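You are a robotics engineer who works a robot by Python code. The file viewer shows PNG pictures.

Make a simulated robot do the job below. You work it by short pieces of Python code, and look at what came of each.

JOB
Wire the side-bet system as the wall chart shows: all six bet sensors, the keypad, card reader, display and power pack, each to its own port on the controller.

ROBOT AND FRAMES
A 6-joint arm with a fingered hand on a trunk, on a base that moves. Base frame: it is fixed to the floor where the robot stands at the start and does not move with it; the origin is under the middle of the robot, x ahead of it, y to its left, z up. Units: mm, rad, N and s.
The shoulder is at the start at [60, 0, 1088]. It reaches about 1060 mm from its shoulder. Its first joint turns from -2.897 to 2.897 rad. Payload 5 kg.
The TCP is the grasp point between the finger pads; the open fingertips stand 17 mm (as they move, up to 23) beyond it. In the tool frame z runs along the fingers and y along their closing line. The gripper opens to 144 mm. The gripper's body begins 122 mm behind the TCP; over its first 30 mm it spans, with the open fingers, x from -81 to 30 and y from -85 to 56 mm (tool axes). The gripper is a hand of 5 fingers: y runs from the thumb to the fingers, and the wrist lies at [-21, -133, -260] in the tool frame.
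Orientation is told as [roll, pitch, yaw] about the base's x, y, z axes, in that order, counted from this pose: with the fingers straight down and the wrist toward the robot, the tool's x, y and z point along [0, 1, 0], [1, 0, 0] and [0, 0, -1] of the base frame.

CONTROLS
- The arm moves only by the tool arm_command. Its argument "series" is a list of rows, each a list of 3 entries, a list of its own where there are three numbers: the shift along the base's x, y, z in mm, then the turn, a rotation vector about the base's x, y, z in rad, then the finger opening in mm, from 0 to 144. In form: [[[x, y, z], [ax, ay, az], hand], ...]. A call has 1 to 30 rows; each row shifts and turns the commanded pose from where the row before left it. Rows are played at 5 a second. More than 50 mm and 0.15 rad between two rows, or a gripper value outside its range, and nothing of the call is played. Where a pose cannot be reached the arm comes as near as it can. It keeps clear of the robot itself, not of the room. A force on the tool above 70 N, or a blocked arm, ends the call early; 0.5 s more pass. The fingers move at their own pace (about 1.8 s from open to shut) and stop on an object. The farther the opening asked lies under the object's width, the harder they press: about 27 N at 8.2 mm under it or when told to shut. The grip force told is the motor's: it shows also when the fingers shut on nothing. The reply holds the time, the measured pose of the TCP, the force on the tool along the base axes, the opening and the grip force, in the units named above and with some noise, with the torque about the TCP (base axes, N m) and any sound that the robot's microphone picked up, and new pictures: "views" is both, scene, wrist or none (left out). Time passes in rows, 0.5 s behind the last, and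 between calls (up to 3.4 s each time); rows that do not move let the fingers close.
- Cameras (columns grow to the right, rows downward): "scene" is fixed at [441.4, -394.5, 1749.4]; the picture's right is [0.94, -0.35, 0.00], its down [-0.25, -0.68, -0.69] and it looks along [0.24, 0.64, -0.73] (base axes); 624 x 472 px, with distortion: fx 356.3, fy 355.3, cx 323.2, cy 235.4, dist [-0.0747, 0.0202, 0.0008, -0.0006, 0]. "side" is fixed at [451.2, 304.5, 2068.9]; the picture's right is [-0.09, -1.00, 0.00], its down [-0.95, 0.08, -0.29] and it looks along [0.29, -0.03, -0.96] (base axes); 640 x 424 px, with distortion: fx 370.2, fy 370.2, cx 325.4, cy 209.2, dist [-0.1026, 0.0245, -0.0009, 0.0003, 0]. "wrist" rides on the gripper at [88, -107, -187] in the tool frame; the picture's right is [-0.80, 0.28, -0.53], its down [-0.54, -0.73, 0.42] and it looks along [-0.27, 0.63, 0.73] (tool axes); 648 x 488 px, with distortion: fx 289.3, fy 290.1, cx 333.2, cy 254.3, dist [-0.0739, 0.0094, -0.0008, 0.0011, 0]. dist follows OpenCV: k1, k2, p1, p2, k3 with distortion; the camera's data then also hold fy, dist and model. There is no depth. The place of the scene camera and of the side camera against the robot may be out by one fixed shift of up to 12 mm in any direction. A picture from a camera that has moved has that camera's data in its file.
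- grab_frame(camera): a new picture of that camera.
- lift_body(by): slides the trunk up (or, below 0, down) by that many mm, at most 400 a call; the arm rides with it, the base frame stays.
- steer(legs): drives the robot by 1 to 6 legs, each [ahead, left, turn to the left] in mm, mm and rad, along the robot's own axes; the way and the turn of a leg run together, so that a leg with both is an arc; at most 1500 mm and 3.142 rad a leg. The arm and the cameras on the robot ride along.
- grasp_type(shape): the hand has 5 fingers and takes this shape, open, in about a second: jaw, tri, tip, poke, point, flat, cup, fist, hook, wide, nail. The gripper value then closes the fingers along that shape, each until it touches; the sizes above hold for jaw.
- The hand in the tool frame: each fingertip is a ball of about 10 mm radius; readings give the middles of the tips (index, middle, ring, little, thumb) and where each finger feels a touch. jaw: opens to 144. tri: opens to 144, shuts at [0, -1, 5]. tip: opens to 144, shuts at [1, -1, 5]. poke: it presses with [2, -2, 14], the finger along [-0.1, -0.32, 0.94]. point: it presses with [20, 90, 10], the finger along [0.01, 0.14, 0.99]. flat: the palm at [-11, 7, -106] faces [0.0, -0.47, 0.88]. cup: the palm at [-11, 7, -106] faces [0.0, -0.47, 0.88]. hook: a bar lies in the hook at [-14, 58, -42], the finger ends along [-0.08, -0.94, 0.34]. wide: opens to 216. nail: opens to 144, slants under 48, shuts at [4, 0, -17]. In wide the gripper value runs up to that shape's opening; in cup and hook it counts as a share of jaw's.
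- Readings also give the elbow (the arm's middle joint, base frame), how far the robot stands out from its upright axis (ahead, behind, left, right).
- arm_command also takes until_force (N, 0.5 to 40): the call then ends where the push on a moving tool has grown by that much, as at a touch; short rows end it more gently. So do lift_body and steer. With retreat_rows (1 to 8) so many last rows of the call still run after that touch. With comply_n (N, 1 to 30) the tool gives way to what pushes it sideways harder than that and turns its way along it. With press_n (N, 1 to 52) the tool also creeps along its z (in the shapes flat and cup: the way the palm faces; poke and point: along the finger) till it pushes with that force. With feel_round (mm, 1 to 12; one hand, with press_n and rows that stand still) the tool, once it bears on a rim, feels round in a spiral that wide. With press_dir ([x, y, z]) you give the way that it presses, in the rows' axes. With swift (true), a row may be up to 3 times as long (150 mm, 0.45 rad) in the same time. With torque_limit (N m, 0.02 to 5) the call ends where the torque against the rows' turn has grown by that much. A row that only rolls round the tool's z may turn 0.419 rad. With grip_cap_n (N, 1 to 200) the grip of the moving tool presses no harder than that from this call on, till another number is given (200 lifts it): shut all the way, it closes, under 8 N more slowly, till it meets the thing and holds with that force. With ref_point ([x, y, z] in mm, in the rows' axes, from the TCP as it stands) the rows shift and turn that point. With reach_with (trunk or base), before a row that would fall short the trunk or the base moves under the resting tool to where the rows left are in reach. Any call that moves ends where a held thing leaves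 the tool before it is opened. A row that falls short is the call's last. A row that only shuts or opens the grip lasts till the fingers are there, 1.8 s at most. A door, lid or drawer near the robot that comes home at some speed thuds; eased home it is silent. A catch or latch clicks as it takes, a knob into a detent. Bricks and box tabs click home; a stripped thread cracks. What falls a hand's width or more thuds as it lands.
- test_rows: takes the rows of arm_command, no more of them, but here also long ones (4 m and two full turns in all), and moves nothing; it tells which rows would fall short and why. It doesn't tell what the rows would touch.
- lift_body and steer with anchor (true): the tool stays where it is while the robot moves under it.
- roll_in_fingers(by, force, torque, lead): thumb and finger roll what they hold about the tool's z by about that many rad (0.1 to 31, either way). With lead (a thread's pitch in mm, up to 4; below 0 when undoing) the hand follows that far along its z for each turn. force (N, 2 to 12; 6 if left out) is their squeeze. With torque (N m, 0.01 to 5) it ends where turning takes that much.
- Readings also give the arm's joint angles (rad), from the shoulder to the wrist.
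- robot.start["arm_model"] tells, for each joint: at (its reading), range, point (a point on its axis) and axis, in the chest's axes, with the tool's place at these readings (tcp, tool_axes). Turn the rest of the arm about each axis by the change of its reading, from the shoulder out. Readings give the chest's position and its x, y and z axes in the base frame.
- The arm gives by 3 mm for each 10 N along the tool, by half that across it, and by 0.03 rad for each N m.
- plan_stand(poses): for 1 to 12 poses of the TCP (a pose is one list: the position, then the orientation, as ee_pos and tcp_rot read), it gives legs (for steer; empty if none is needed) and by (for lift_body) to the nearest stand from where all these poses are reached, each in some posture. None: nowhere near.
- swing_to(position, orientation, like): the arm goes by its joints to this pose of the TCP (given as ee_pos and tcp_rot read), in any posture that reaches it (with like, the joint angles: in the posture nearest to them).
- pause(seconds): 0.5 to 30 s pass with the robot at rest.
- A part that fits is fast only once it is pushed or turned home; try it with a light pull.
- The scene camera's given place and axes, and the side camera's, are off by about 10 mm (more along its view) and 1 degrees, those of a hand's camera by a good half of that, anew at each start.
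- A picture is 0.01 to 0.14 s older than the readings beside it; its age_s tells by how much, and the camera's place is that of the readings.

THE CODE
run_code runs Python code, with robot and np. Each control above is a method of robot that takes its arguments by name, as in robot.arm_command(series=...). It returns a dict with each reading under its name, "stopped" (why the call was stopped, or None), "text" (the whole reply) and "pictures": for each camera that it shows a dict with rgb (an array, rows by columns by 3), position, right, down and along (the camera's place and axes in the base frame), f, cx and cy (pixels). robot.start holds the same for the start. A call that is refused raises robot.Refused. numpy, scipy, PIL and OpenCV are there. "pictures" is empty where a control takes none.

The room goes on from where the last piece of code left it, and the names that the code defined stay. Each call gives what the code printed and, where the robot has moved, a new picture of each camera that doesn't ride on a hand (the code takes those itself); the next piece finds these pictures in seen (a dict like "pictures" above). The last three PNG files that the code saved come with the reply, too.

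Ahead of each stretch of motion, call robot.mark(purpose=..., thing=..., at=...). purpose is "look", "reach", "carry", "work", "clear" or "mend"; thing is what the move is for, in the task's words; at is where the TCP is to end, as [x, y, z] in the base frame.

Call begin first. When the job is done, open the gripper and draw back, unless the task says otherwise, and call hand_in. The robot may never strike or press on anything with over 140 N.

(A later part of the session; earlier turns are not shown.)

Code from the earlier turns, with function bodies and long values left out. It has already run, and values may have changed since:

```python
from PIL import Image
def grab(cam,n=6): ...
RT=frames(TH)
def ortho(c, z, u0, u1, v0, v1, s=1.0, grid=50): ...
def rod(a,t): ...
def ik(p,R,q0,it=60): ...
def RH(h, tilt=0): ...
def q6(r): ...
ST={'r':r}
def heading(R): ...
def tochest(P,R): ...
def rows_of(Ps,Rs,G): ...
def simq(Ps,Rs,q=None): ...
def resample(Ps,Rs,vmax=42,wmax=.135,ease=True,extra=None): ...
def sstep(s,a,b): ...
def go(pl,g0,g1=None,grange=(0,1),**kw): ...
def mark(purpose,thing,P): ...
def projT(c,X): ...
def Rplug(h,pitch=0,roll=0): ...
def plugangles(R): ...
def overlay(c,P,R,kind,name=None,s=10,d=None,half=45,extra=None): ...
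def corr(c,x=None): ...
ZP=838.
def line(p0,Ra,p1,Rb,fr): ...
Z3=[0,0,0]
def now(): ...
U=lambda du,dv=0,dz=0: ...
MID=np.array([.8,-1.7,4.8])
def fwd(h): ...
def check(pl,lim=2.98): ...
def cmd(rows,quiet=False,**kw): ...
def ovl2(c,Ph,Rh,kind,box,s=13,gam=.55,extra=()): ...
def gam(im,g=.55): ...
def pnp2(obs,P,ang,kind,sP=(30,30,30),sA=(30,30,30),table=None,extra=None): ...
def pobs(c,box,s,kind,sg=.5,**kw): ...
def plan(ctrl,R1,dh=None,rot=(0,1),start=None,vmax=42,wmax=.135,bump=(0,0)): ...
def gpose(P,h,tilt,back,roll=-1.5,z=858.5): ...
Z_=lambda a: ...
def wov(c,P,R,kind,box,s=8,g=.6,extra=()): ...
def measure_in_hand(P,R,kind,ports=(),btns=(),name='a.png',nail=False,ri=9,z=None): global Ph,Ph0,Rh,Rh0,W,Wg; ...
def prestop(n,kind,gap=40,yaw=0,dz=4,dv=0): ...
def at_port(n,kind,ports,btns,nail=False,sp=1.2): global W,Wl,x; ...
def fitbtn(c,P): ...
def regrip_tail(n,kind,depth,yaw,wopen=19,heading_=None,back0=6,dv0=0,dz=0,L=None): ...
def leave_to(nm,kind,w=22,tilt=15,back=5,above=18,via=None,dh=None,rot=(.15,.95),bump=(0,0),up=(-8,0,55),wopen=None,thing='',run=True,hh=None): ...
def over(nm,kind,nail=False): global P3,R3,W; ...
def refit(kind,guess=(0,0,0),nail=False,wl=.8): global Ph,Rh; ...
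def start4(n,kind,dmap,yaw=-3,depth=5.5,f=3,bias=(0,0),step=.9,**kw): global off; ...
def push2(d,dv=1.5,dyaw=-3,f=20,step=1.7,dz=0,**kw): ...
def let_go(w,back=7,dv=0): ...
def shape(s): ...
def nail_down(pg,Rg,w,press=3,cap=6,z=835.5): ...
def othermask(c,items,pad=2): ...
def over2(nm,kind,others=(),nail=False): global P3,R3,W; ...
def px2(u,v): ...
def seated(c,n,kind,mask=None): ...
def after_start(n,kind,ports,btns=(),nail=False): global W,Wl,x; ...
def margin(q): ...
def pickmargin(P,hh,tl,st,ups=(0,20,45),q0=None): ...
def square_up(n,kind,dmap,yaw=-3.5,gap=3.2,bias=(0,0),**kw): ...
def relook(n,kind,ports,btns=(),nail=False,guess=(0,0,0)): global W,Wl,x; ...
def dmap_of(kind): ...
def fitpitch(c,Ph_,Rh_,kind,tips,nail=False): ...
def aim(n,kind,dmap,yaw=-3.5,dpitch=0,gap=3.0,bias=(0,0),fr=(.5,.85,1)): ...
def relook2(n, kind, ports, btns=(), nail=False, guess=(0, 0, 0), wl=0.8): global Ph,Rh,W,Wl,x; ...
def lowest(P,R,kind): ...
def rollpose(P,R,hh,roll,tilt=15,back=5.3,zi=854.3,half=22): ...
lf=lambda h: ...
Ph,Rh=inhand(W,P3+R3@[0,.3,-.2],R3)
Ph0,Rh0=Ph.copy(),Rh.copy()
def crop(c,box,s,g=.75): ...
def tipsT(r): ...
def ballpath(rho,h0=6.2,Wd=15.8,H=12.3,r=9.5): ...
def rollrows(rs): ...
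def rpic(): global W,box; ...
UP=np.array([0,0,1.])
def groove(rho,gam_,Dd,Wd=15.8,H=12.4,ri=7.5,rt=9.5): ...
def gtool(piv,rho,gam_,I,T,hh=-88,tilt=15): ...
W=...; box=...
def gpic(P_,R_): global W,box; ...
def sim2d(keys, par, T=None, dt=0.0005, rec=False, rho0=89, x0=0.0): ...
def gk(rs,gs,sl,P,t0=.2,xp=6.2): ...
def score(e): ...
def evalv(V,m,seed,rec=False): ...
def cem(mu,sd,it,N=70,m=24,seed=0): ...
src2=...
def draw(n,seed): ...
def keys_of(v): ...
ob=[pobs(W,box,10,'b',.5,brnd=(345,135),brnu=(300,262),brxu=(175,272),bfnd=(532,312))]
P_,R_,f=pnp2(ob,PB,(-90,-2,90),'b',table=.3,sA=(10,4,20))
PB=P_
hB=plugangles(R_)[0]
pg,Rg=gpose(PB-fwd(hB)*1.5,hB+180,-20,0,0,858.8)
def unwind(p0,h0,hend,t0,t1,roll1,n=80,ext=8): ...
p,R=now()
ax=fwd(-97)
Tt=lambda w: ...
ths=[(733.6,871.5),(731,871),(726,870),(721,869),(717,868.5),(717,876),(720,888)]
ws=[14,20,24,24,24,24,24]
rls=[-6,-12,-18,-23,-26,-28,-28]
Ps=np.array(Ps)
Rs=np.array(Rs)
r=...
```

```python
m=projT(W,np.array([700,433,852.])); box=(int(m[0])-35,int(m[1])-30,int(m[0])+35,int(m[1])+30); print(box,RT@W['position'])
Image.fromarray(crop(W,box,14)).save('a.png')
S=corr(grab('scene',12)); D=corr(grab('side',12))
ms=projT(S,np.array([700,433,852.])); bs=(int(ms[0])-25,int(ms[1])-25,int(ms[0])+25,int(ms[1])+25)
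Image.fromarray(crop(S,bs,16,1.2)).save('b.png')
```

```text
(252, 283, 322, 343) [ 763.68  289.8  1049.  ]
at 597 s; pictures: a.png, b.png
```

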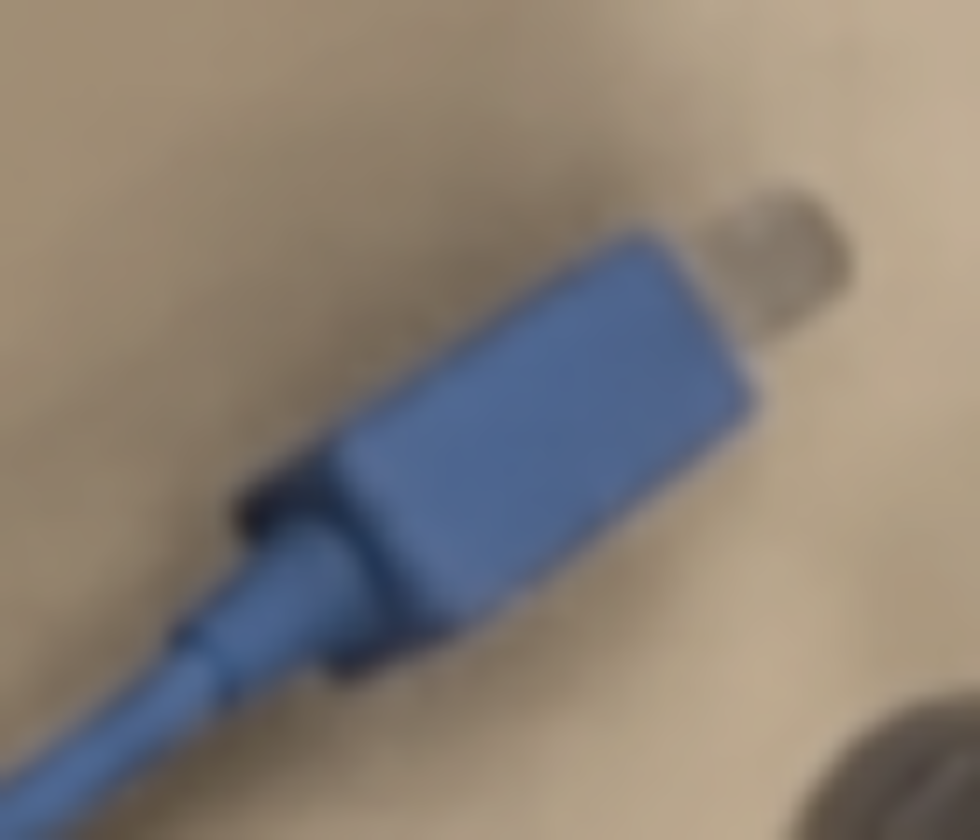

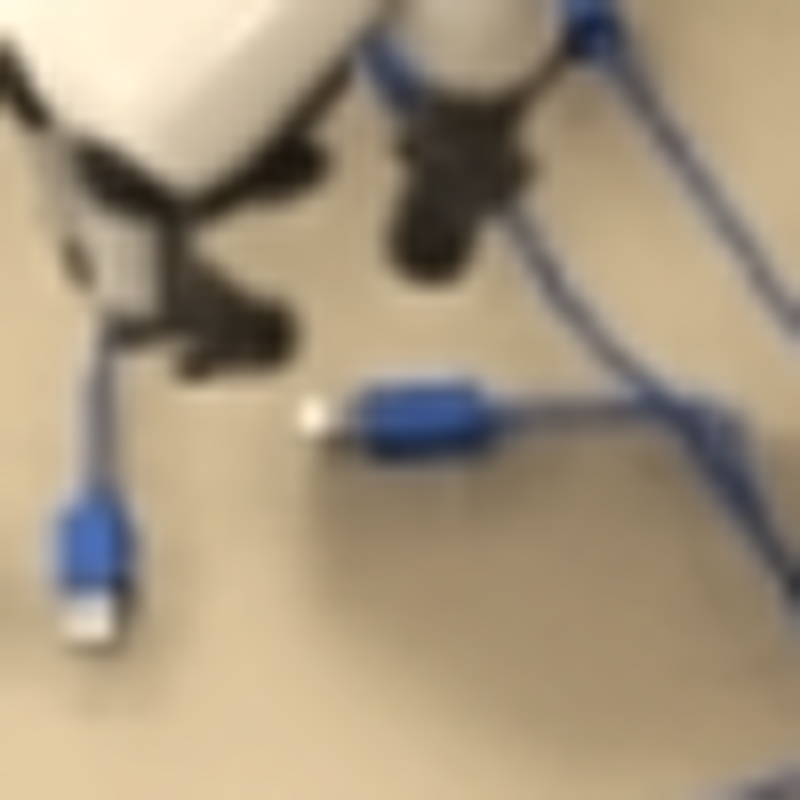

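```python
ob=[pobs(W,box,14,'b',.5,brnd=(330,440),bfnd=(640,222),bfnu=(765,405),brnu=(455,628),brxd=(228,520),brxu=(335,688),tfnd=(790,180),tfnu=(858,270))]
PB,RB,f=pnp2(ob,(700,433,853),(146,0,70),'b',table=.3,sA=(30,8,30)); print(PB.round(1),plugangles(RB).round(1),f.round(1))
Image.fromarray(np.hstack([wov(W,PB,RB,'b',box,10)[:420,:700],overlay(S,PB,RB,'b',s=14,half=15)])).save('a.png')
src3=src2.replace('def simv','def simw').replace("a=np.full(n,np.radians(rho0))","a=np.radians(par['r0'])").replace("M=-kt*(a-np.pi/2)","M=-kt*(a-np.radians(par['r0']))")
exec(src3)
def draw2(n,seed):
    q=draw(n,seed); rg=np.random.default_rng(seed+999); q['r0']=rg.normal(R0DEG,5,n); q['mf']=rg.uniform(.6,1.8,n); q['kt']=np.exp(rg.uniform(np.log(1),np.log(14),n)); q['cr']=np.exp(rg.uniform(np.log(.05),np.log(3),n)); q['kf']=np.exp(rg.uniform(np.log(3),np.log(14),n)); return q
R0DEG=plugangles(RB)[2]
TK2=np.array([0,2,4,6,8,10,12,14,16]); NR2=20
def keys2(v):
    # thumb-centre x knots(9), beta knots(9), thumb z feed-forward knots(8), D, press
    r=np.arange(NR2); tx=np.interp(r,TK2,v[:9]); be=np.interp(r,TK2,np.clip(v[9:18],-10,42)); tz=np.interp(r,TK2,np.r_[0,v[18:26]])+27.2; D=np.where(r<18,v[26],min(v[26],30.5))
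    for k in range(1,NR2): be[k]=be[k-1]+np.clip(be[k]-be[k-1],-8,8)
    b=np.radians(be); return np.stack([tx-v[26]/2*np.cos(b),tz-v[26]/2*np.sin(b),be,D,np.full(NR2,np.clip(v[27],2.5,10))],1)
def evalw(V,m,seed,rec=False):
    q=draw2(m,seed); q={k:np.tile(v,len(V)) for k,v in q.items()}; K=np.repeat(np.stack([keys2(v) for v in V],2),m,2); e=simw(K,q,T=(NR2-1)*.2,dt=8e-4,rec=rec); s,ok=score(e); return s.reshape(len(V),m).mean(1),ok.reshape(len(V),m).mean(1),e
def cem2(mu,sd,it,N=60,m=40,seed=0):
    rg=np.random.default_rng(seed); best=None
    for k in range(it):
        E=rg.normal(size=(N,28))
        for a,l in((0,9),(9,9),(18,8)): E[:,a:a+l]=np.cumsum(E[:,a:a+l],1)*.3+E[:,a:a+l]*.6
        V=mu+sd*E; V[0]=mu
        if best is not None: V[1]=best
        V[:,26]=np.clip(V[:,26],28,37); V[:,27]=np.clip(V[:,27],2.5,10); V[:,9:18]=np.clip(V[:,9:18],-10,42)
        s,ok,e=evalw(V,m,seed*100+k); i=np.argsort(-s)[:9]; best=V[i[0]]; print(k,'mu %.2f/%.2f'%(s[0],ok[0]),'best',s[i[:3]].round(2),ok[i[:3]].round(2))
        mu=V[i].mean(0); sd=sd*.6+.4*np.minimum(V[i].std(0)*1.1,sd*1.1)
    return mu,sd,best
w0=np.r_[[6,7,11,15,18,20,20,20,20],[36,36,32,26,18,10,5,2,0],[-1,-2,-5,-9,-13,-16,-18,-19],31,7]
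mw,sw,bw=cem2(w0,np.r_[[1.5]+[2]*8,[3]+[4]*8,[1.2]*8,1.5,1.5],7)
```

```text
[701.8 431.6 853.3] [145.1   0.1  69. ] [ 0.5  0.6  1.6  0.8 -0.5 -1.8 -0.5 -0.8 -0.7  0.1  0.1  0.4  0.5 -0.2 -0.4  0.1  0.1 -0.   0.  -0.   0.  -0.  -0. ]
0 mu 0.47/0.62 best [0.82 0.78 0.77] [0.88 0.85 0.85]
1 mu 0.83/0.88 best [0.93 0.92 0.91] [0.95 0.95 0.95]
2 mu 0.81/0.88 best [0.95 0.95 0.94] [0.98 0.98 0.98]
3 mu 0.95/0.97 best [0.98 0.98 0.97] [1. 1. 1.]
4 mu 0.89/0.93 best [0.95 0.95 0.95] [0.98 0.98 0.98]
5 mu 0.90/0.93 best [0.95 0.93 0.93] [0.98 0.95 0.95]
6 mu 0.95/0.97 best [0.98 0.98 0.98] [1. 1. 1.]
at 597 s; pictures: a.png
```

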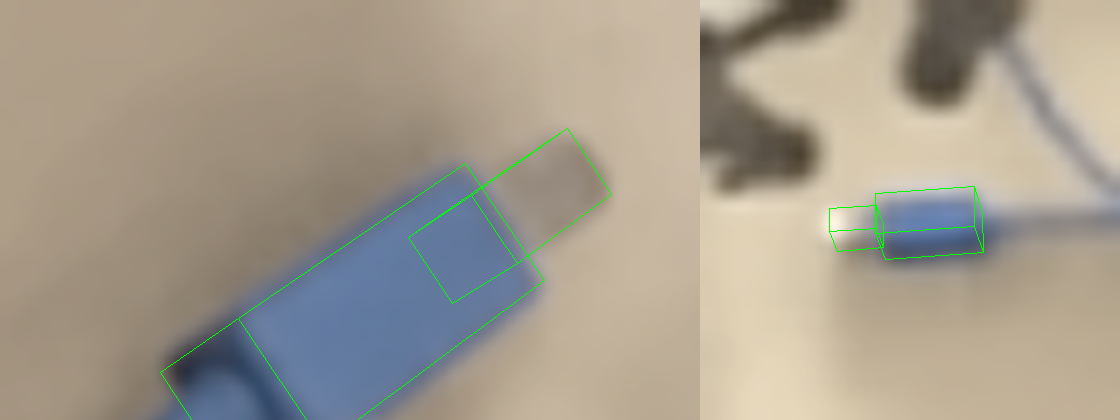

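```python
mw,sw,bw=cem2(mw,sw*1.2,3,N=40,m=70,seed=5)
s,ok,e=evalw([mw],500,81,True); print(s,ok); print(mw[:9].round(1),mw[9:18].round(0),mw[18:26].round(1),mw[26:].round(1))
for o in e['out']: print('%.2f'%o[0],*[np.percentile(x,[10,50,90]).round(0) for x in o[1:]])
hB=plugangles(RB)[0]; Lf=np.cross(UP,fwd(hB))
def straddle(PB,hB,v,tl0,tl1,back=5.3):
    K=keys2(v); Lf=np.cross(UP,fwd(hB)); Ps=[];Rs=[]; MM=np.array([.6,-1.2,4.8])
    for k,(x_,z_,be,D_,_) in enumerate(K):
        Rk=rod(fwd(hB),np.radians(be-3))@RH(hB,tl0+(tl1-tl0)*min(k/12,1)); Ps.append(np.r_[PB[:2],ZP]-fwd(hB)*back+Lf*x_+UP*z_-Rk@MM); Rs.append(Rk)
    return np.array(Ps),np.array(Rs)
p,R=now()
for tl0,tl1 in((15,15),(0,15),(-10,15)):
  Ps,Rs=straddle(PB,hB,mw,tl0,tl1); ph=Ps[0]+UP*7
  for bump in((0,0),(0,-20),(15,-15)):
    pl=plan([p+[0,0,40],ph+[0,0,45],ph],Rs[0],dh=(heading(Rs[0])-heading(R))%360,rot=(.05,.97),wmax=.145,bump=bump); Qs,E=simq(pl[0],pl[1]); Q,E2=simq(Ps,Rs,Qs[-1])
    print(tl0,tl1,bump,len(E),'err %.1f dq %.2f'%(E.max(),np.abs(np.diff(Qs,axis=0)).max()),Qs[-1].round(2),'| err %.1f dq %.2f'%(E2.max(),np.abs(np.diff(Q,axis=0)).max()),Q[-1].round(2))
```

```text
0 mu 0.97/0.99 best [0.97 0.97 0.97] [0.99 0.99 0.99]
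1 mu 0.94/0.96 best [0.99 0.98 0.98] [1. 1. 1.]
2 mu 0.99/1.00 best [0.99 0.99 0.99] [1. 1. 1.]
[0.97] [0.99]
[ 4.8  4.6 10.  16.9 24.  27.7 26.8 23.7 28. ] [31. 32. 23. 24. 11. 15.  2. -7.  1.] [  0.6  -1.9  -3.9 -10.1 -13.9 -15.9 -15.6 -18.6] [29.7  9.6]
0.00 [62. 69. 75.] [-1. -0.  1.] [-22. -21. -19.] [11. 12. 13.] [4. 5. 6.] [27. 27. 28.] [0. 0. 0.]
0.32 [62. 69. 76.] [-1. -0.  1.] [-22. -21. -19.] [ 8.  8. 10.] [4. 5. 6.] [23. 24. 25.] [2. 4. 5.]
0.64 [52. 59. 67.] [0. 1. 2.] [-21. -20. -19.] [ 7.  8. 10.] [6. 7. 8.] [21. 22. 23.] [5. 7. 9.]
0.96 [34. 42. 50.] [2. 4. 5.] [-19. -18. -17.] [7. 8. 9.] [ 9. 10. 11.] [19. 20. 21.] [ 7.  9. 10.]
1.28 [ 9. 25. 38.] [5. 7. 7.] [-17. -16. -15.] [7. 7. 8.] [11. 12. 14.] [17. 19. 20.] [ 9. 10. 11.]
1.60 [ 0.  4. 14.] [ 8.  9. 10.] [-15. -15. -14.] [7. 7. 8.] [14. 15. 16.] [12. 13. 15.] [ 9.  9. 10.]
1.92 [ 1.  4. 12.] [11. 12. 12.] [-15. -14. -14.] [6. 6. 7.] [15. 15. 16.] [13. 14. 15.] [14. 15. 17.]
2.24 [0. 2. 7.] [12. 12. 13.] [-15. -15. -14.] [7. 7. 8.] [15. 16. 16.] [10. 11. 13.] [7. 8. 9.]
2.56 [-4. -2.  1.] [10. 10. 11.] [-15. -15. -14.] [ 8. 10. 11.] [15. 16. 17.] [ 8.  8. 10.] [6. 8. 9.]
2.88 [-8. -5. -1.] [8. 9. 9.] [-15. -14. -14.] [10. 11. 12.] [16. 16. 17.] [8. 8. 9.] [ 9. 10. 11.]
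3.20 [-1.  0.  2.] [11. 12. 12.] [-15. -14. -14.] [7. 8. 9.] [16. 16. 17.] [8. 8. 9.] [13. 14. 15.]
3.52 [-1.  0.  2.] [12. 12. 12.] [-15. -14. -14.] [7. 8. 9.] [16. 16. 17.] [8. 8. 9.] [10. 10. 11.]
15 15 (0, 0) 31 err 0.0 dq 0.22 [-0.2   0.34  1.81 -0.01  1.21 -1.13] | err 0.0 dq 0.21 [ 0.08  0.19  2.18  0.72  1.03 -1.94]
15 15 (0, -20) 31 err 0.0 dq 0.24 [-0.2   0.34  1.81 -0.01  1.21 -1.13] | err 0.0 dq 0.21 [ 0.08  0.19  2.18  0.72  1.03 -1.94]
15 15 (15, -15) 30 err 0.0 dq 0.20 [-0.2   0.34  1.81 -0.01  1.21 -1.13] | err 0.0 dq 0.21 [ 0.08  0.19  2.18  0.72  1.03 -1.94]
0 15 (0, 0) 31 err 0.0 dq 0.19 [-0.31  0.22  1.93 -0.14  1.   -1.  ] | err 0.0 dq 0.21 [ 0.08  0.19  2.18  0.72  1.03 -1.94]
0 15 (0, -20) 31 err 0.0 dq 0.23 [-0.31  0.22  1.93 -0.14  1.   -1.  ] | err 0.0 dq 0.21 [ 0.08  0.19  2.18  0.72  1.03 -1.94]
0 15 (15, -15) 31 err 0.0 dq 0.20 [-0.31  0.22  1.93 -0.14  1.   -1.  ] | err 0.0 dq 0.21 [ 0.08  0.19  2.18  0.72  1.03 -1.94]
-10 15 (0, 0) 31 err 0.0 dq 0.18 [-0.39  0.16  2.02 -0.27  0.87 -0.87] | err 0.0 dq 0.23 [ 0.08  0.19  2.18  0.72  1.03 -1.94]
-10 15 (0, -20) 31 err 0.0 dq 0.23 [-0.39  0.16  2.02 -0.27  0.87 -0.87] | err 0.0 dq 0.23 [ 0.08  0.19  2.18  0.72  1.03 -1.94]
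-10 15 (15, -15) 31 err 0.0 dq 0.19 [-0.39  0.16  2.02 -0.27  0.87 -0.87] | err 0.0 dq 0.23 [ 0.08  0.19  2.18  0.72  1.03 -1.94]
at 597 s; pictures: none, as the robot has not moved
```

```python
wv=mw.copy(); wv[:9]=[4.8,4.8,10,16.9,23.3,26.3,26.5,26,26.5]; wv[9:18]=[31,31,25,21,13,10,3,0,1]; wv[18:26]=[0,-2,-4.5,-10,-13.5,-15.7,-16.7,-17.7]
s,ok,e=evalw([wv],400,82); print(s,ok)
Ps,Rs=straddle(PB,hB,wv,3,15); ph=Ps[0]+UP*5; p,R=now()
pl=plan([p+[0,0,40],ph+[0,0,45],ph],Rs[0],dh=(heading(Rs[0])-heading(R))%360,rot=(.05,.97),wmax=.148,bump=(8,-8))
if check(pl):
    mark('mend','Seat 2 plug',Ps[0]); r=go(pl,24,8.5,grange=(.5,.6),grip_cap_n=10); gpic(PB,RB); print(r['gripper_width'],r['grip_force'])
```

```text
[0.95] [0.97]
rows 30 maxerr 0.0 max dq 0.20 qmax [-0.16  0.34  1.93 -0.11  1.91  2.6 ] qmin [-0.4   0.17  1.71 -0.7   1.03 -1.03] end [-0.29  0.25  1.91 -0.11  1.05 -1.03]
t 603.3 stop None | tcp [713.44 437.77 871.73] h 143.59 z-axis [-17.91 -20.34] | [-0.4, 0.1, 0.2] [-0.01, 0.0, -0.01] 7.0 0.0 q [-0.29  0.25  1.91 -0.12  1.05 -1.02]
    ["joints allow a turn about the tool's z of: [2.967, -1.571]"]
index [717.3 447.8 859.6] thumb [704.5 426.1 874.6] [ 2.1 14.   5.7] [  0.2 -15.2   4.2] None [-0.3  0.2  0.2]
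(278, 295, 348, 355)
7.0 0.0
at 603 s; pictures: scene, side, a.png
```

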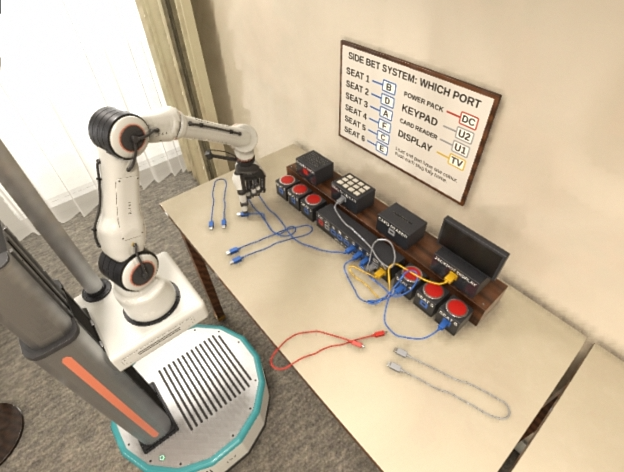

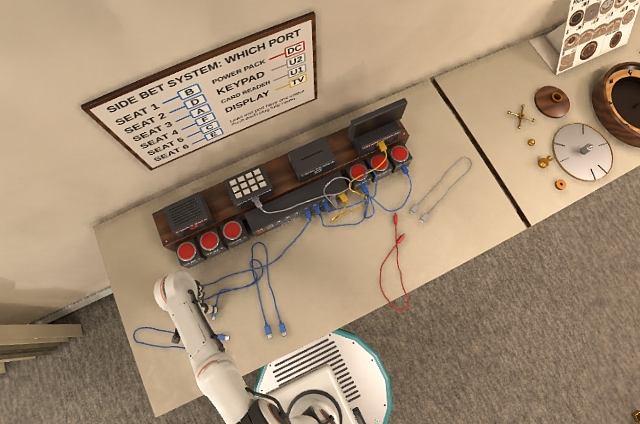

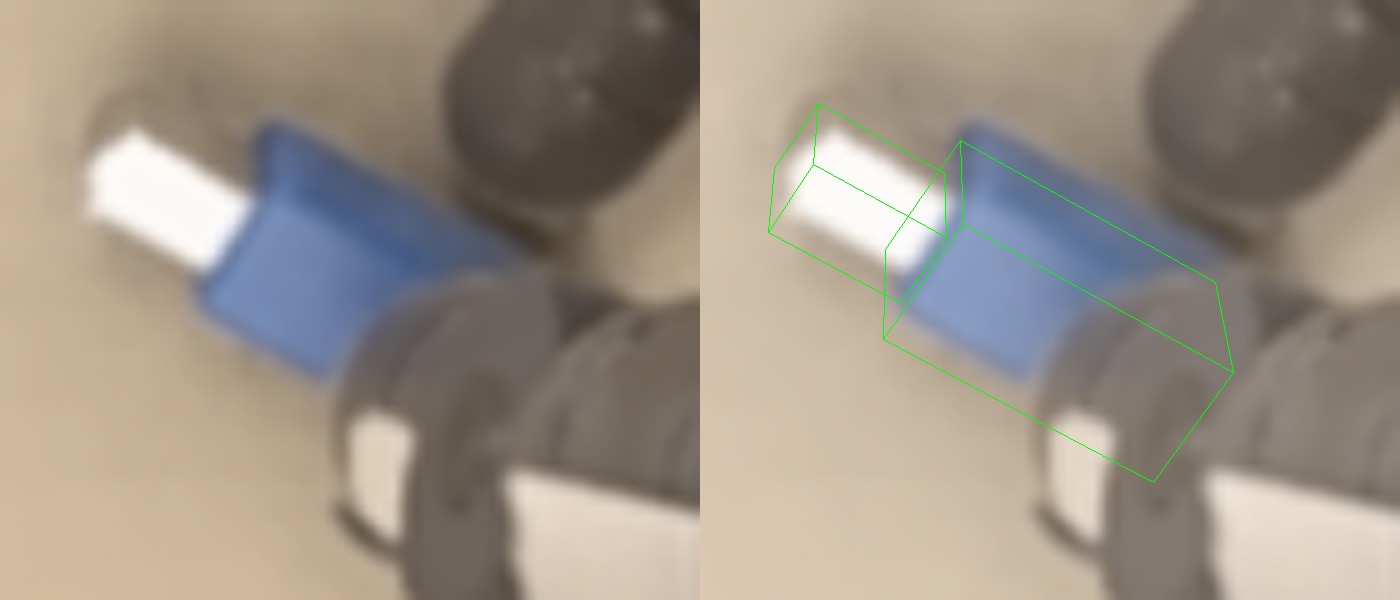

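```python
ob=[pobs(W,box,10,'b',.5,bfnu=(278,192),bfnd=(193,300),bfxu=(268,118),tfnu=(133,132),tfnd=(86,205))]
P_,R_,f=pnp2(ob,PB,(145,0,69),'b',table=.3,sA=(2,3,8)); print(P_.round(1),plugangles(R_).round(1),f.round(1)); PB=P_; hB=plugangles(R_)[0]; Lf=np.cross(UP,fwd(hB))
Ps,Rs=straddle(PB,hB,wv,3,15); Ps=Ps[:18]-Lf*.3; Rs=Rs[:18]; p,R=now()
if check((np.vstack([p,Ps]),np.concatenate([[R],Rs]),None)):
    r=cmd(rows_of(*line(p,R,Ps[0],Rs[0],[.6,1])[:2],[8.5]*3))
    r=cmd(rows_of(Ps[:8],Rs[:8],[8.5]*8)+rows_of(Ps[7:],Rs[7:],[8.5]*11),press_n=9,press_dir=[0,0,-1],grip_cap_n=10)
    gpic(np.r_[PB[:2],ZP+6]+Lf*11,Rplug(hB)); print(r['gripper_width'],r['grip_force'])
```

```text
[702.9 433.5 853.3] [144.4   0.7  72.2] [ 0.2 -0.1  1.   1.9  0.2 -0.1 -0.6 -0.1 -0.6 -0.8  0.   0.1 -0.  -0.3  0.2  0.4 -0.1]
rows 18 maxerr 0.0 max dq 0.13 qmax [ 0.07  0.28  2.19  0.75  1.06 -1.01] qmin [-0.29  0.17  1.89 -0.12  0.94 -1.95] end [ 0.07  0.18  2.18  0.73  1.02 -1.92]
t 603.9 stop None | tcp [714.77 439.55 867.02] h 142.98 z-axis [-18.05 -20.07] | [0.0, -0.5, -0.4] [-0.02, 0.02, -0.04] 7.0 0.1 q [-0.29  0.26  1.91 -0.1   1.03 -1.01]
    ["joints allow a turn about the tool's z of: [2.967, -1.571]"]
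t 607.8 stop None | tcp [702.92 421.23 855.71] h 144.91 z-axis [-10.9   10.23] | [-0.1, -1.9, 9.9] [-0.21, -0.03, 0.03] 11.5 10.0 q [ 0.07  0.18  2.19  0.73  1.01 -1.91]
    ['touch: [[0.6, 8.4, 5.5], -, -, -, [-4.6, -14.6, 11.2]]', "joints allow a turn about the tool's z of: [0.698, -1.222]"]
index [710.  434.4 853.5] thumb [693.2 407.9 854.2] [ 1.2 14.8  6.1] [ -0.2 -16.5   3.9] [[0.6, 8.4, 5.5], None, None, None, [-4.6, -14.6, 11.2]] [-0.8 -1.7  9.9]
(284, 290, 354, 350)
11.5 10.0
at 608 s; pictures: scene, side, a.png
```

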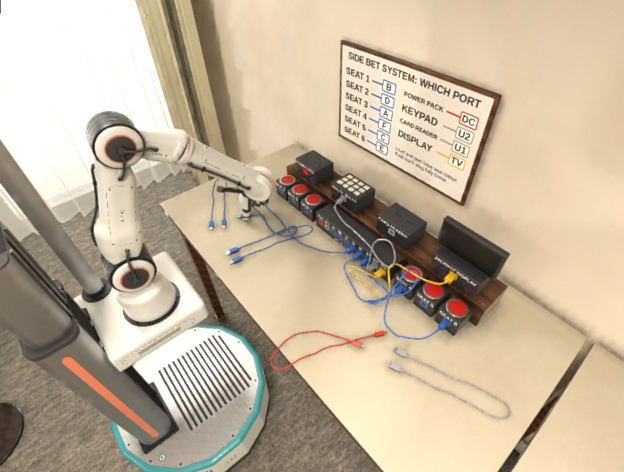

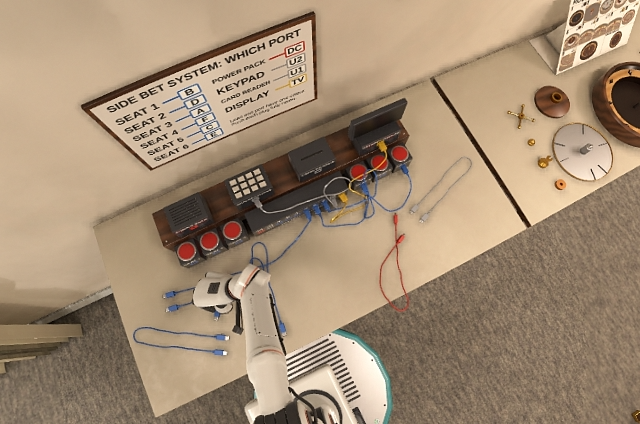

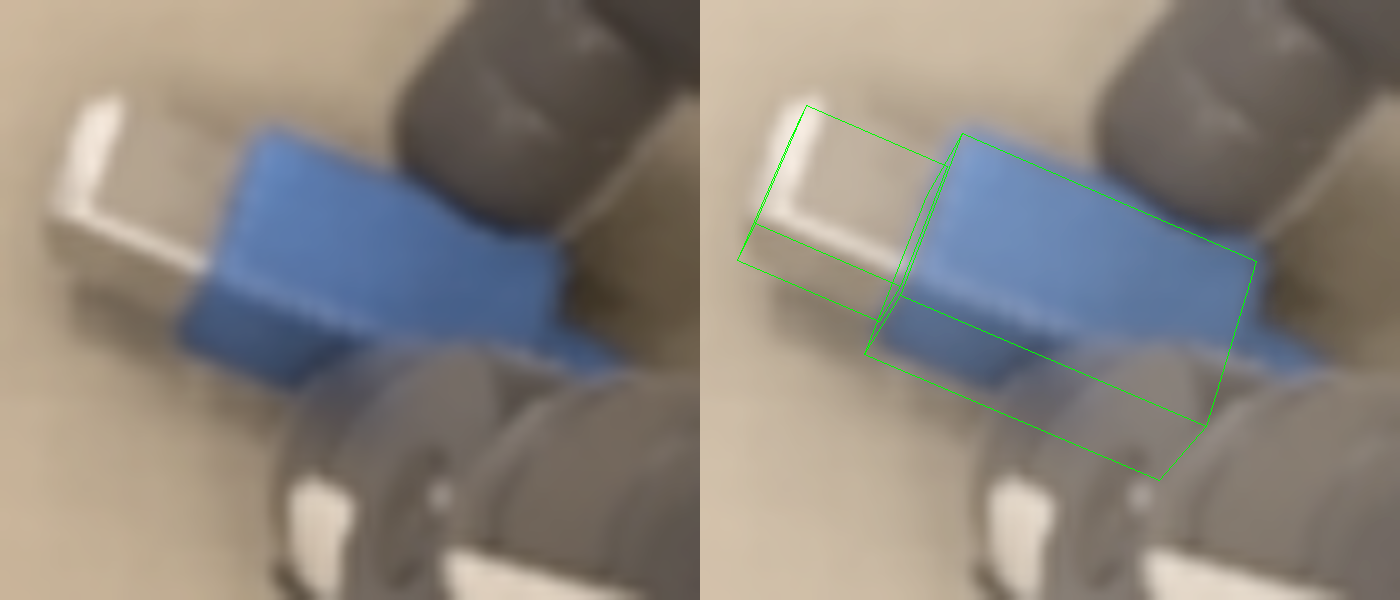

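```python
r=cmd([[U(0,0,1.2),Z3,0],[Z3,Z3,0],[Z3,Z3,0]],press_n=4,press_dir=[0,0,-1],grip_cap_n=200); print(r['fingertips'][0],r['fingertips'][4],r.get('touch'))
P_=np.r_[PB[:2],ZP+6]+Lf*10.3; measure_in_hand(P_,Rplug(hB),'b')
box=(284,290,354,350); Image.fromarray(np.hstack([crop(W,box,10),ovl2(W,Ph,Rh,'b',box,10,.6,())])).save('b.png')
```

```text
t 608.6 stop None | tcp [702.92 421.14 856.95] h 144.87 z-axis [-10.91  10.24] | [-0.3, -0.6, 3.8] [-0.1, 0.01, -0.03] 9.7 26.6 q [ 0.07  0.18  2.19  0.73  1.02 -1.91]
    ['mean force: [-0.58, -0.73, 4.13]', 'touch: [[1.0, 7.6, 4.8], -, -, -, [-2.3, -9.7, 6.1]]', "joints allow a turn about the tool's z of: [0.698, -1.222]"]
[2.3, 14.5, 4.7] [-1.0, -15.5, 4.5] [[1.0, 7.6, 4.8], None, None, None, [-2.3, -9.7, 6.1]]
plug [696.23 425.15 849.96] [152.48  -0.     0.  ] 1.04 Ph [ 5.58 -0.64  9.95] yaw in hand 7.6
at 609 s; pictures: scene, side, a.png, b.png
```

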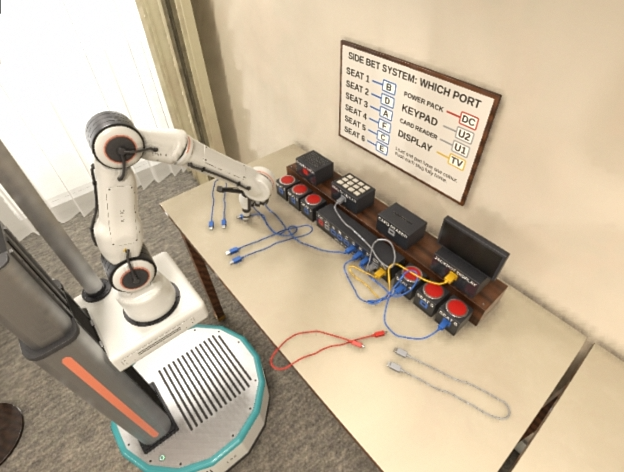

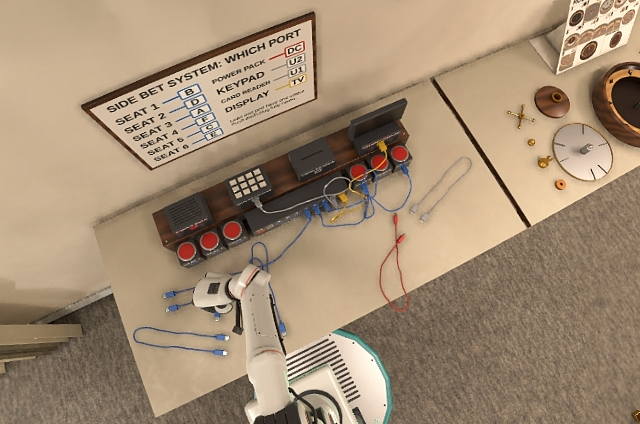

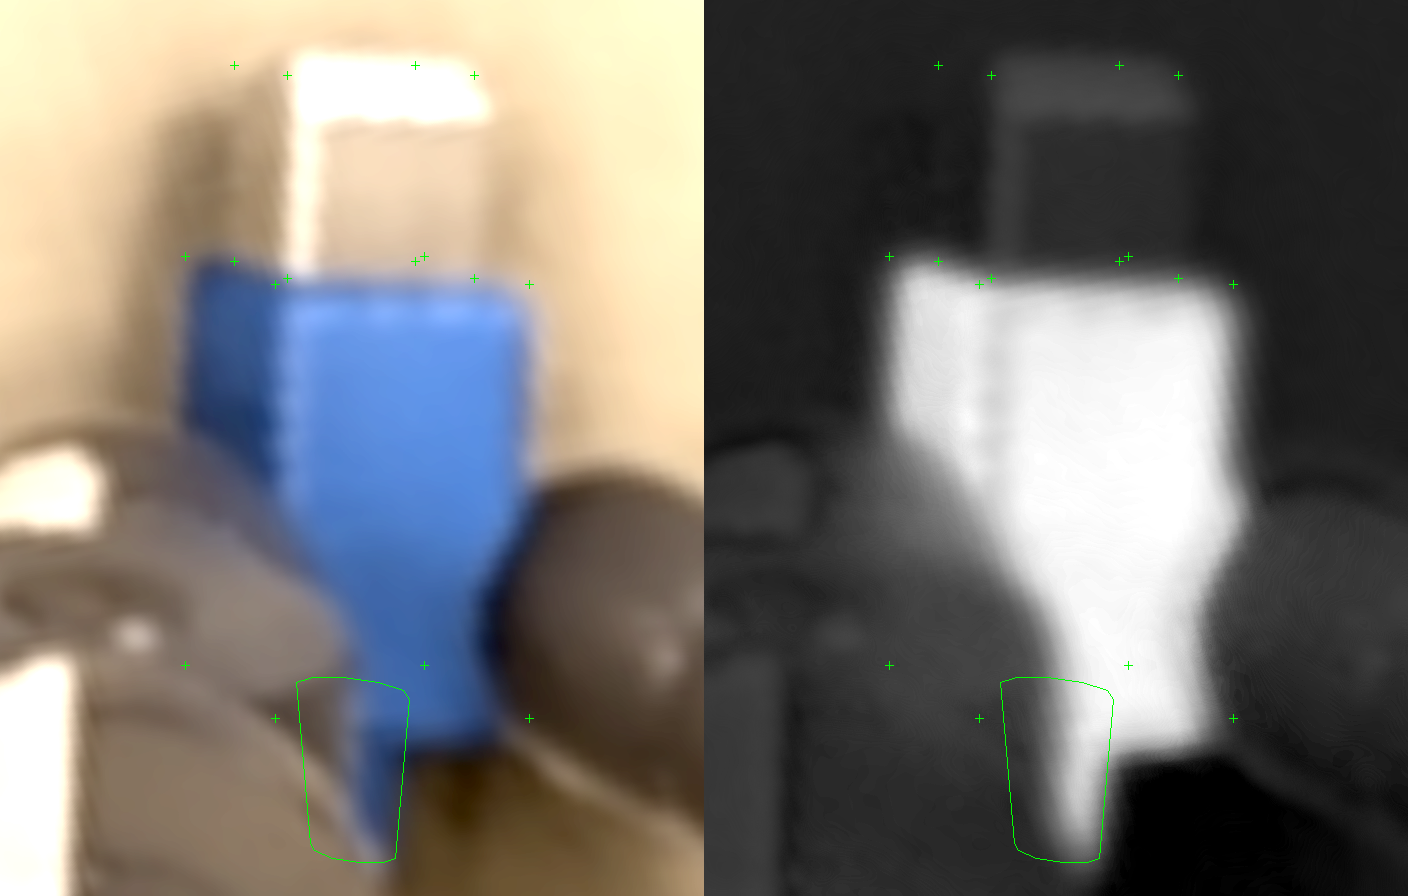

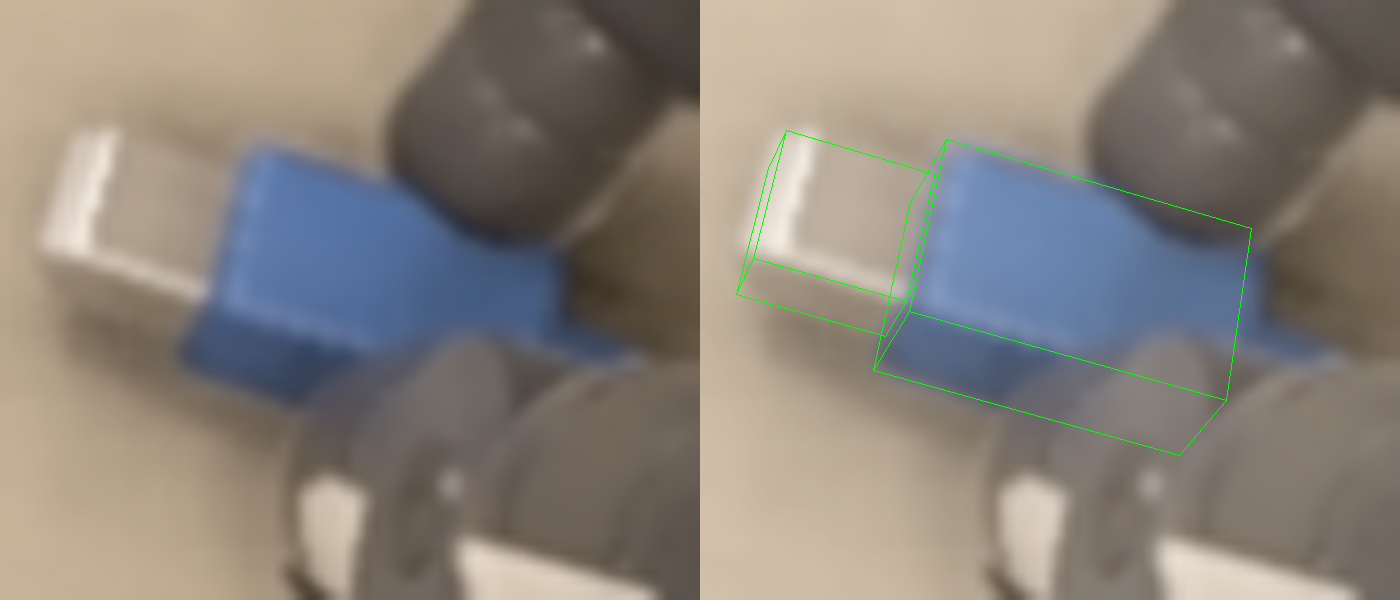

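```python
pt,Rt=prestop('S2','b',gap=14,yaw=-2,dz=1); p,R=now(); print(pt.round(1),heading(Rt))
for bump in((0,0),(0,-20),(12,0),(12,-15),(20,0),(0,-30)):
    pl=plan([p+[0,0,45],np.array([745,440,905.]),pt+[-55,15,22],pt+[-25,0,2],pt],Rt,rot=(.1,.85),wmax=.14,bump=bump); print(bump,end=' '); check(pl)
```

```text
[824.7 350.6 887.7] -9.776981706572045
(0, 0) rows 22 maxerr 0.0 max dq 0.91 qmax [0.07 0.41 2.44 0.94 1.54 2.16] qmin [-0.5  -0.16  1.77 -1.24  0.16 -1.91] end [-0.43  0.41  1.77 -1.17  1.53  2.14]
(0, -20) rows 23 maxerr 0.0 max dq 0.80 qmax [0.07 0.41 2.39 0.83 1.54 2.16] qmin [-0.49 -0.14  1.77 -1.17  0.25 -1.91] end [-0.43  0.41  1.77 -1.17  1.53  2.14]
(12, 0) rows 23 maxerr 0.0 max dq 0.35 qmax [0.07 0.41 2.29 0.73 1.54 2.16] qmin [-0.47 -0.07  1.77 -1.17  0.45 -1.91] end [-0.43  0.41  1.77 -1.17  1.53  2.14]
(12, -15) rows 23 maxerr 0.0 max dq 0.40 qmax [0.07 0.41 2.26 0.73 1.54 2.16] qmin [-0.46 -0.05  1.77 -1.17  0.5  -1.91] end [-0.43  0.41  1.77 -1.17  1.53  2.14]
(20, 0) rows 23 maxerr 0.0 max dq 0.28 qmax [0.07 0.41 2.22 0.73 1.54 2.16] qmin [-0.46 -0.02  1.77 -1.17  0.62 -1.91] end [-0.43  0.41  1.77 -1.17  1.53  2.14]
(0, -30) rows 24 maxerr 0.0 max dq 0.90 qmax [0.07 0.41 2.39 0.81 1.54 2.16] qmin [-0.54 -0.14  1.77 -1.21  0.26 -1.91] end [-0.43  0.41  1.77 -1.17  1.53  2.14]
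at 609 s; pictures: none, as the robot has not moved
```

```python
pl=plan([p+[0,0,45],np.array([745,440,905.]),pt+[-55,15,22],pt+[-25,0,2],pt],Rt,rot=(.1,.85),wmax=.14,bump=(17,0))
if check(pl):
    mark('carry','Seat 2 plug',pt); r=go(pl,0); print(r.get('touch'))
    at_port('S2','b',['PP'],['bt1','bt2','bt3'])
```

```text
rows 23 maxerr 0.0 max dq 0.29 qmax [0.07 0.41 2.24 0.73 1.54 2.16] qmin [-0.46 -0.04  1.77 -1.17  0.56 -1.91] end [-0.43  0.41  1.77 -1.17  1.53  2.14]
t 613.7 stop None | tcp [824.52 350.19 887.19] h -9.76 z-axis [14.18 -4.64] | [-0.4, 0.5, -0.1] [-0.01, -0.03, 0.02] 9.2 11.7 q [-0.43  0.42  1.76 -1.18  1.55  2.13]
    ['touch: [[0.8, 7.6, 4.8], -, -, -, [0.3, -8.3, 5.3]]', "joints allow a turn about the tool's z of: [1.745, -1.745]"]
[[0.8, 7.6, 4.8], None, None, None, [0.3, -8.3, 5.3]]
loc [ 0.81 -0.95  0.44  0.42  0.08 -0.93] {'PP': [-0.3, -0.2], 'bt1': [-0.0, -0.1], 'bt2': [0.0, 0.0], 'bt3': [0.2, 0.2]}
in-hand change by fit [0.05 0.27 0.  ] yaw -11.8 tip dy -5.01 1.42 [1.3, 15.0, 6.2] [-0.1, -15.5, 4.0]
at 614 s; pictures: scene, side, a.png, c.png
```

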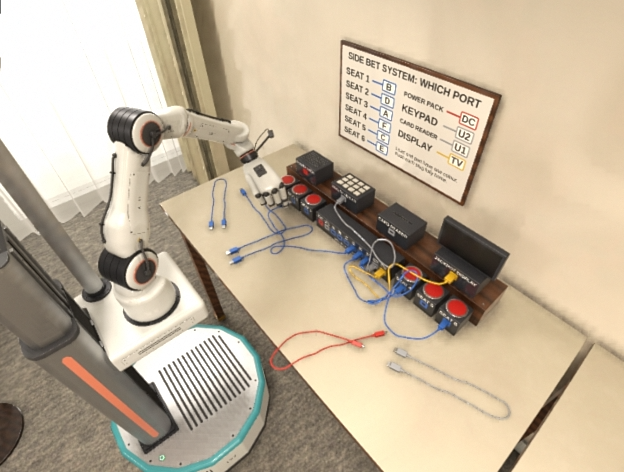

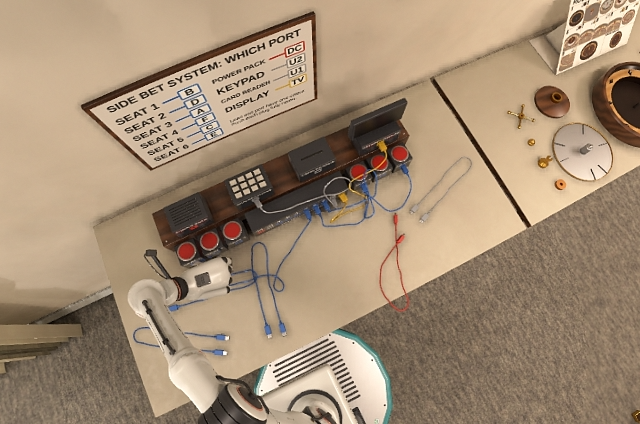

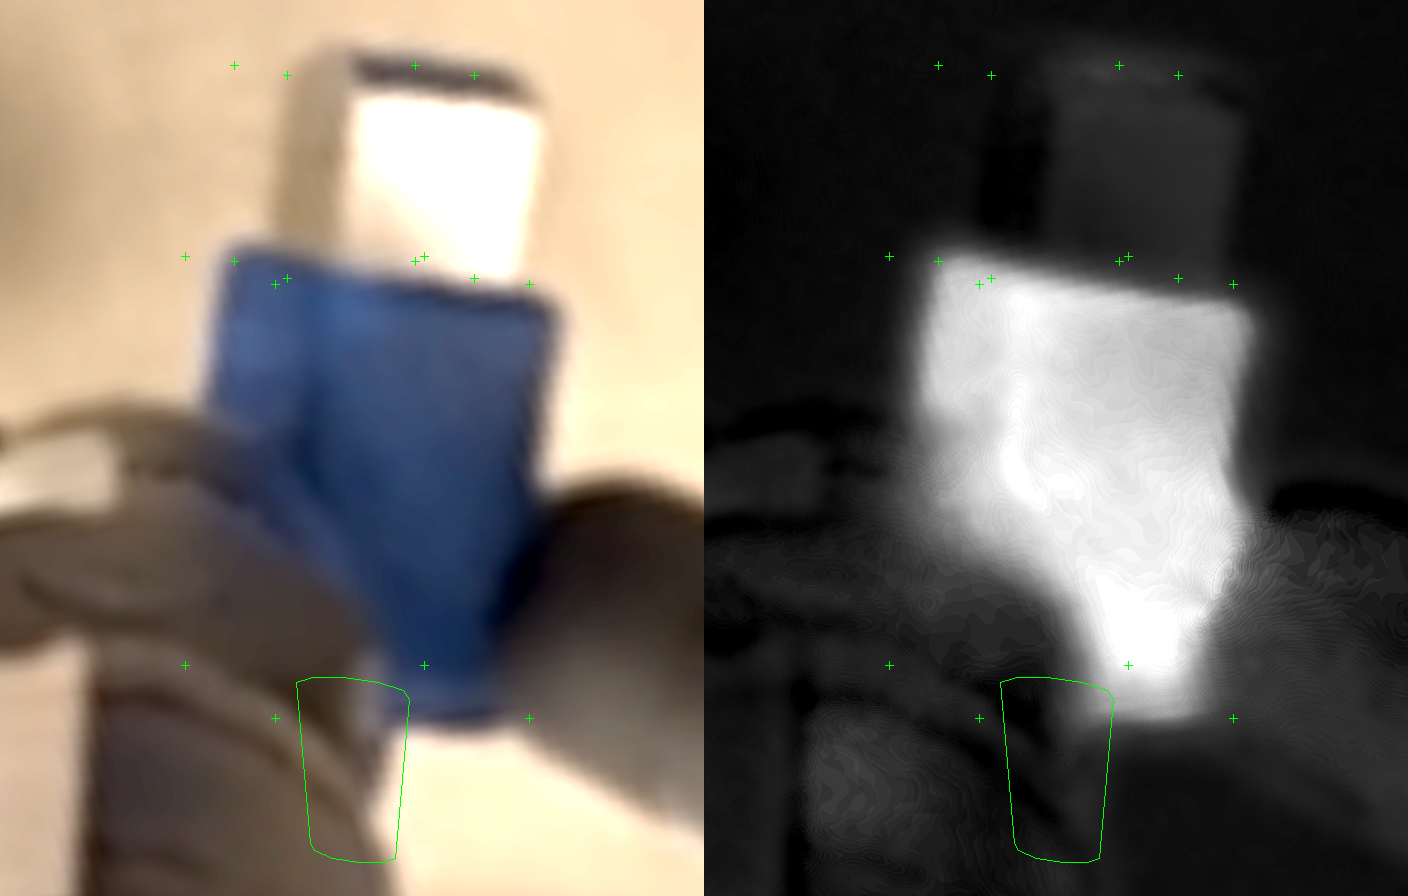

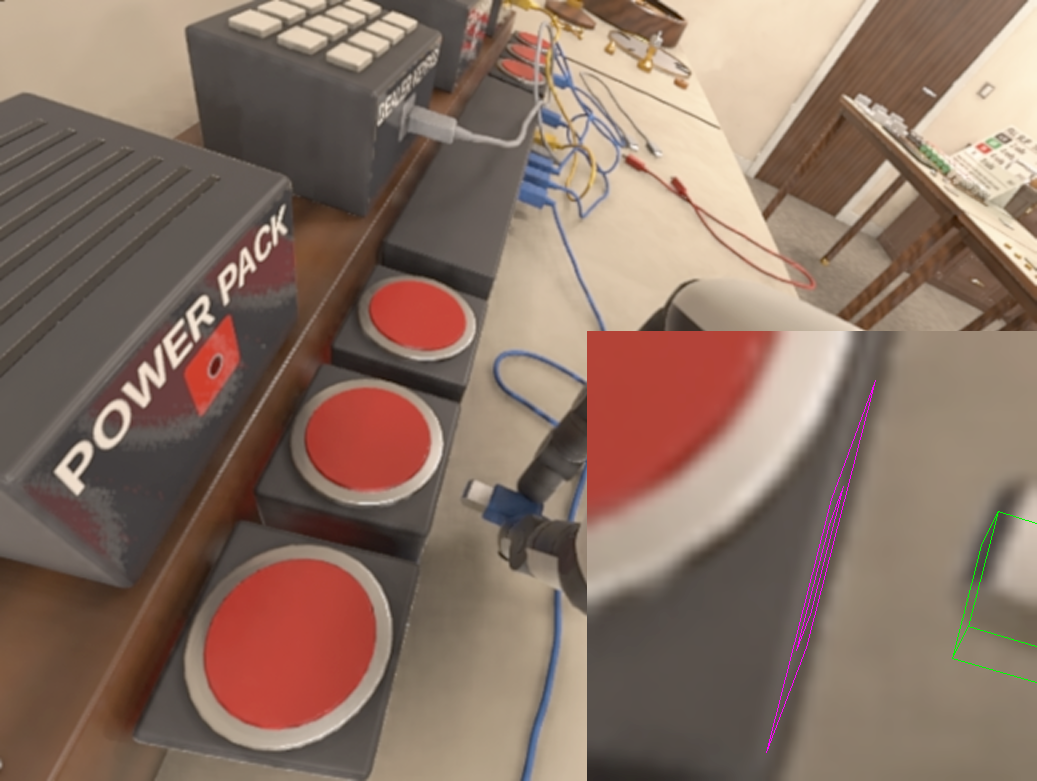

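```python
Ph,Rh=Ph0.copy(),Rh0.copy()
relook2('S2','b',['PP'],['bt1','bt2','bt3'],guess=(0,-.3,-7.5))
```

```text
loc [ 0.81 -0.95  0.45  0.42  0.08 -0.93] {'PP': [-0.3, -0.2], 'bt1': [-0.0, -0.1], 'bt2': [0.0, 0.0], 'bt3': [0.2, 0.2]}
refit [0.01 0.   0.  ] [-10.8  -0.    0. ] 1.63
Ph [ 5.58 -0.64  9.95] tip-port [-14.24  -6.59   0.64] [-12.9  -0.2  -0.2] hand -9.8 [1.3, 15.0, 6.2] [-0.1, -15.5, 4.0] dmap [ 0.8  -0.98  0.44]
at 614 s; pictures: a.png
```

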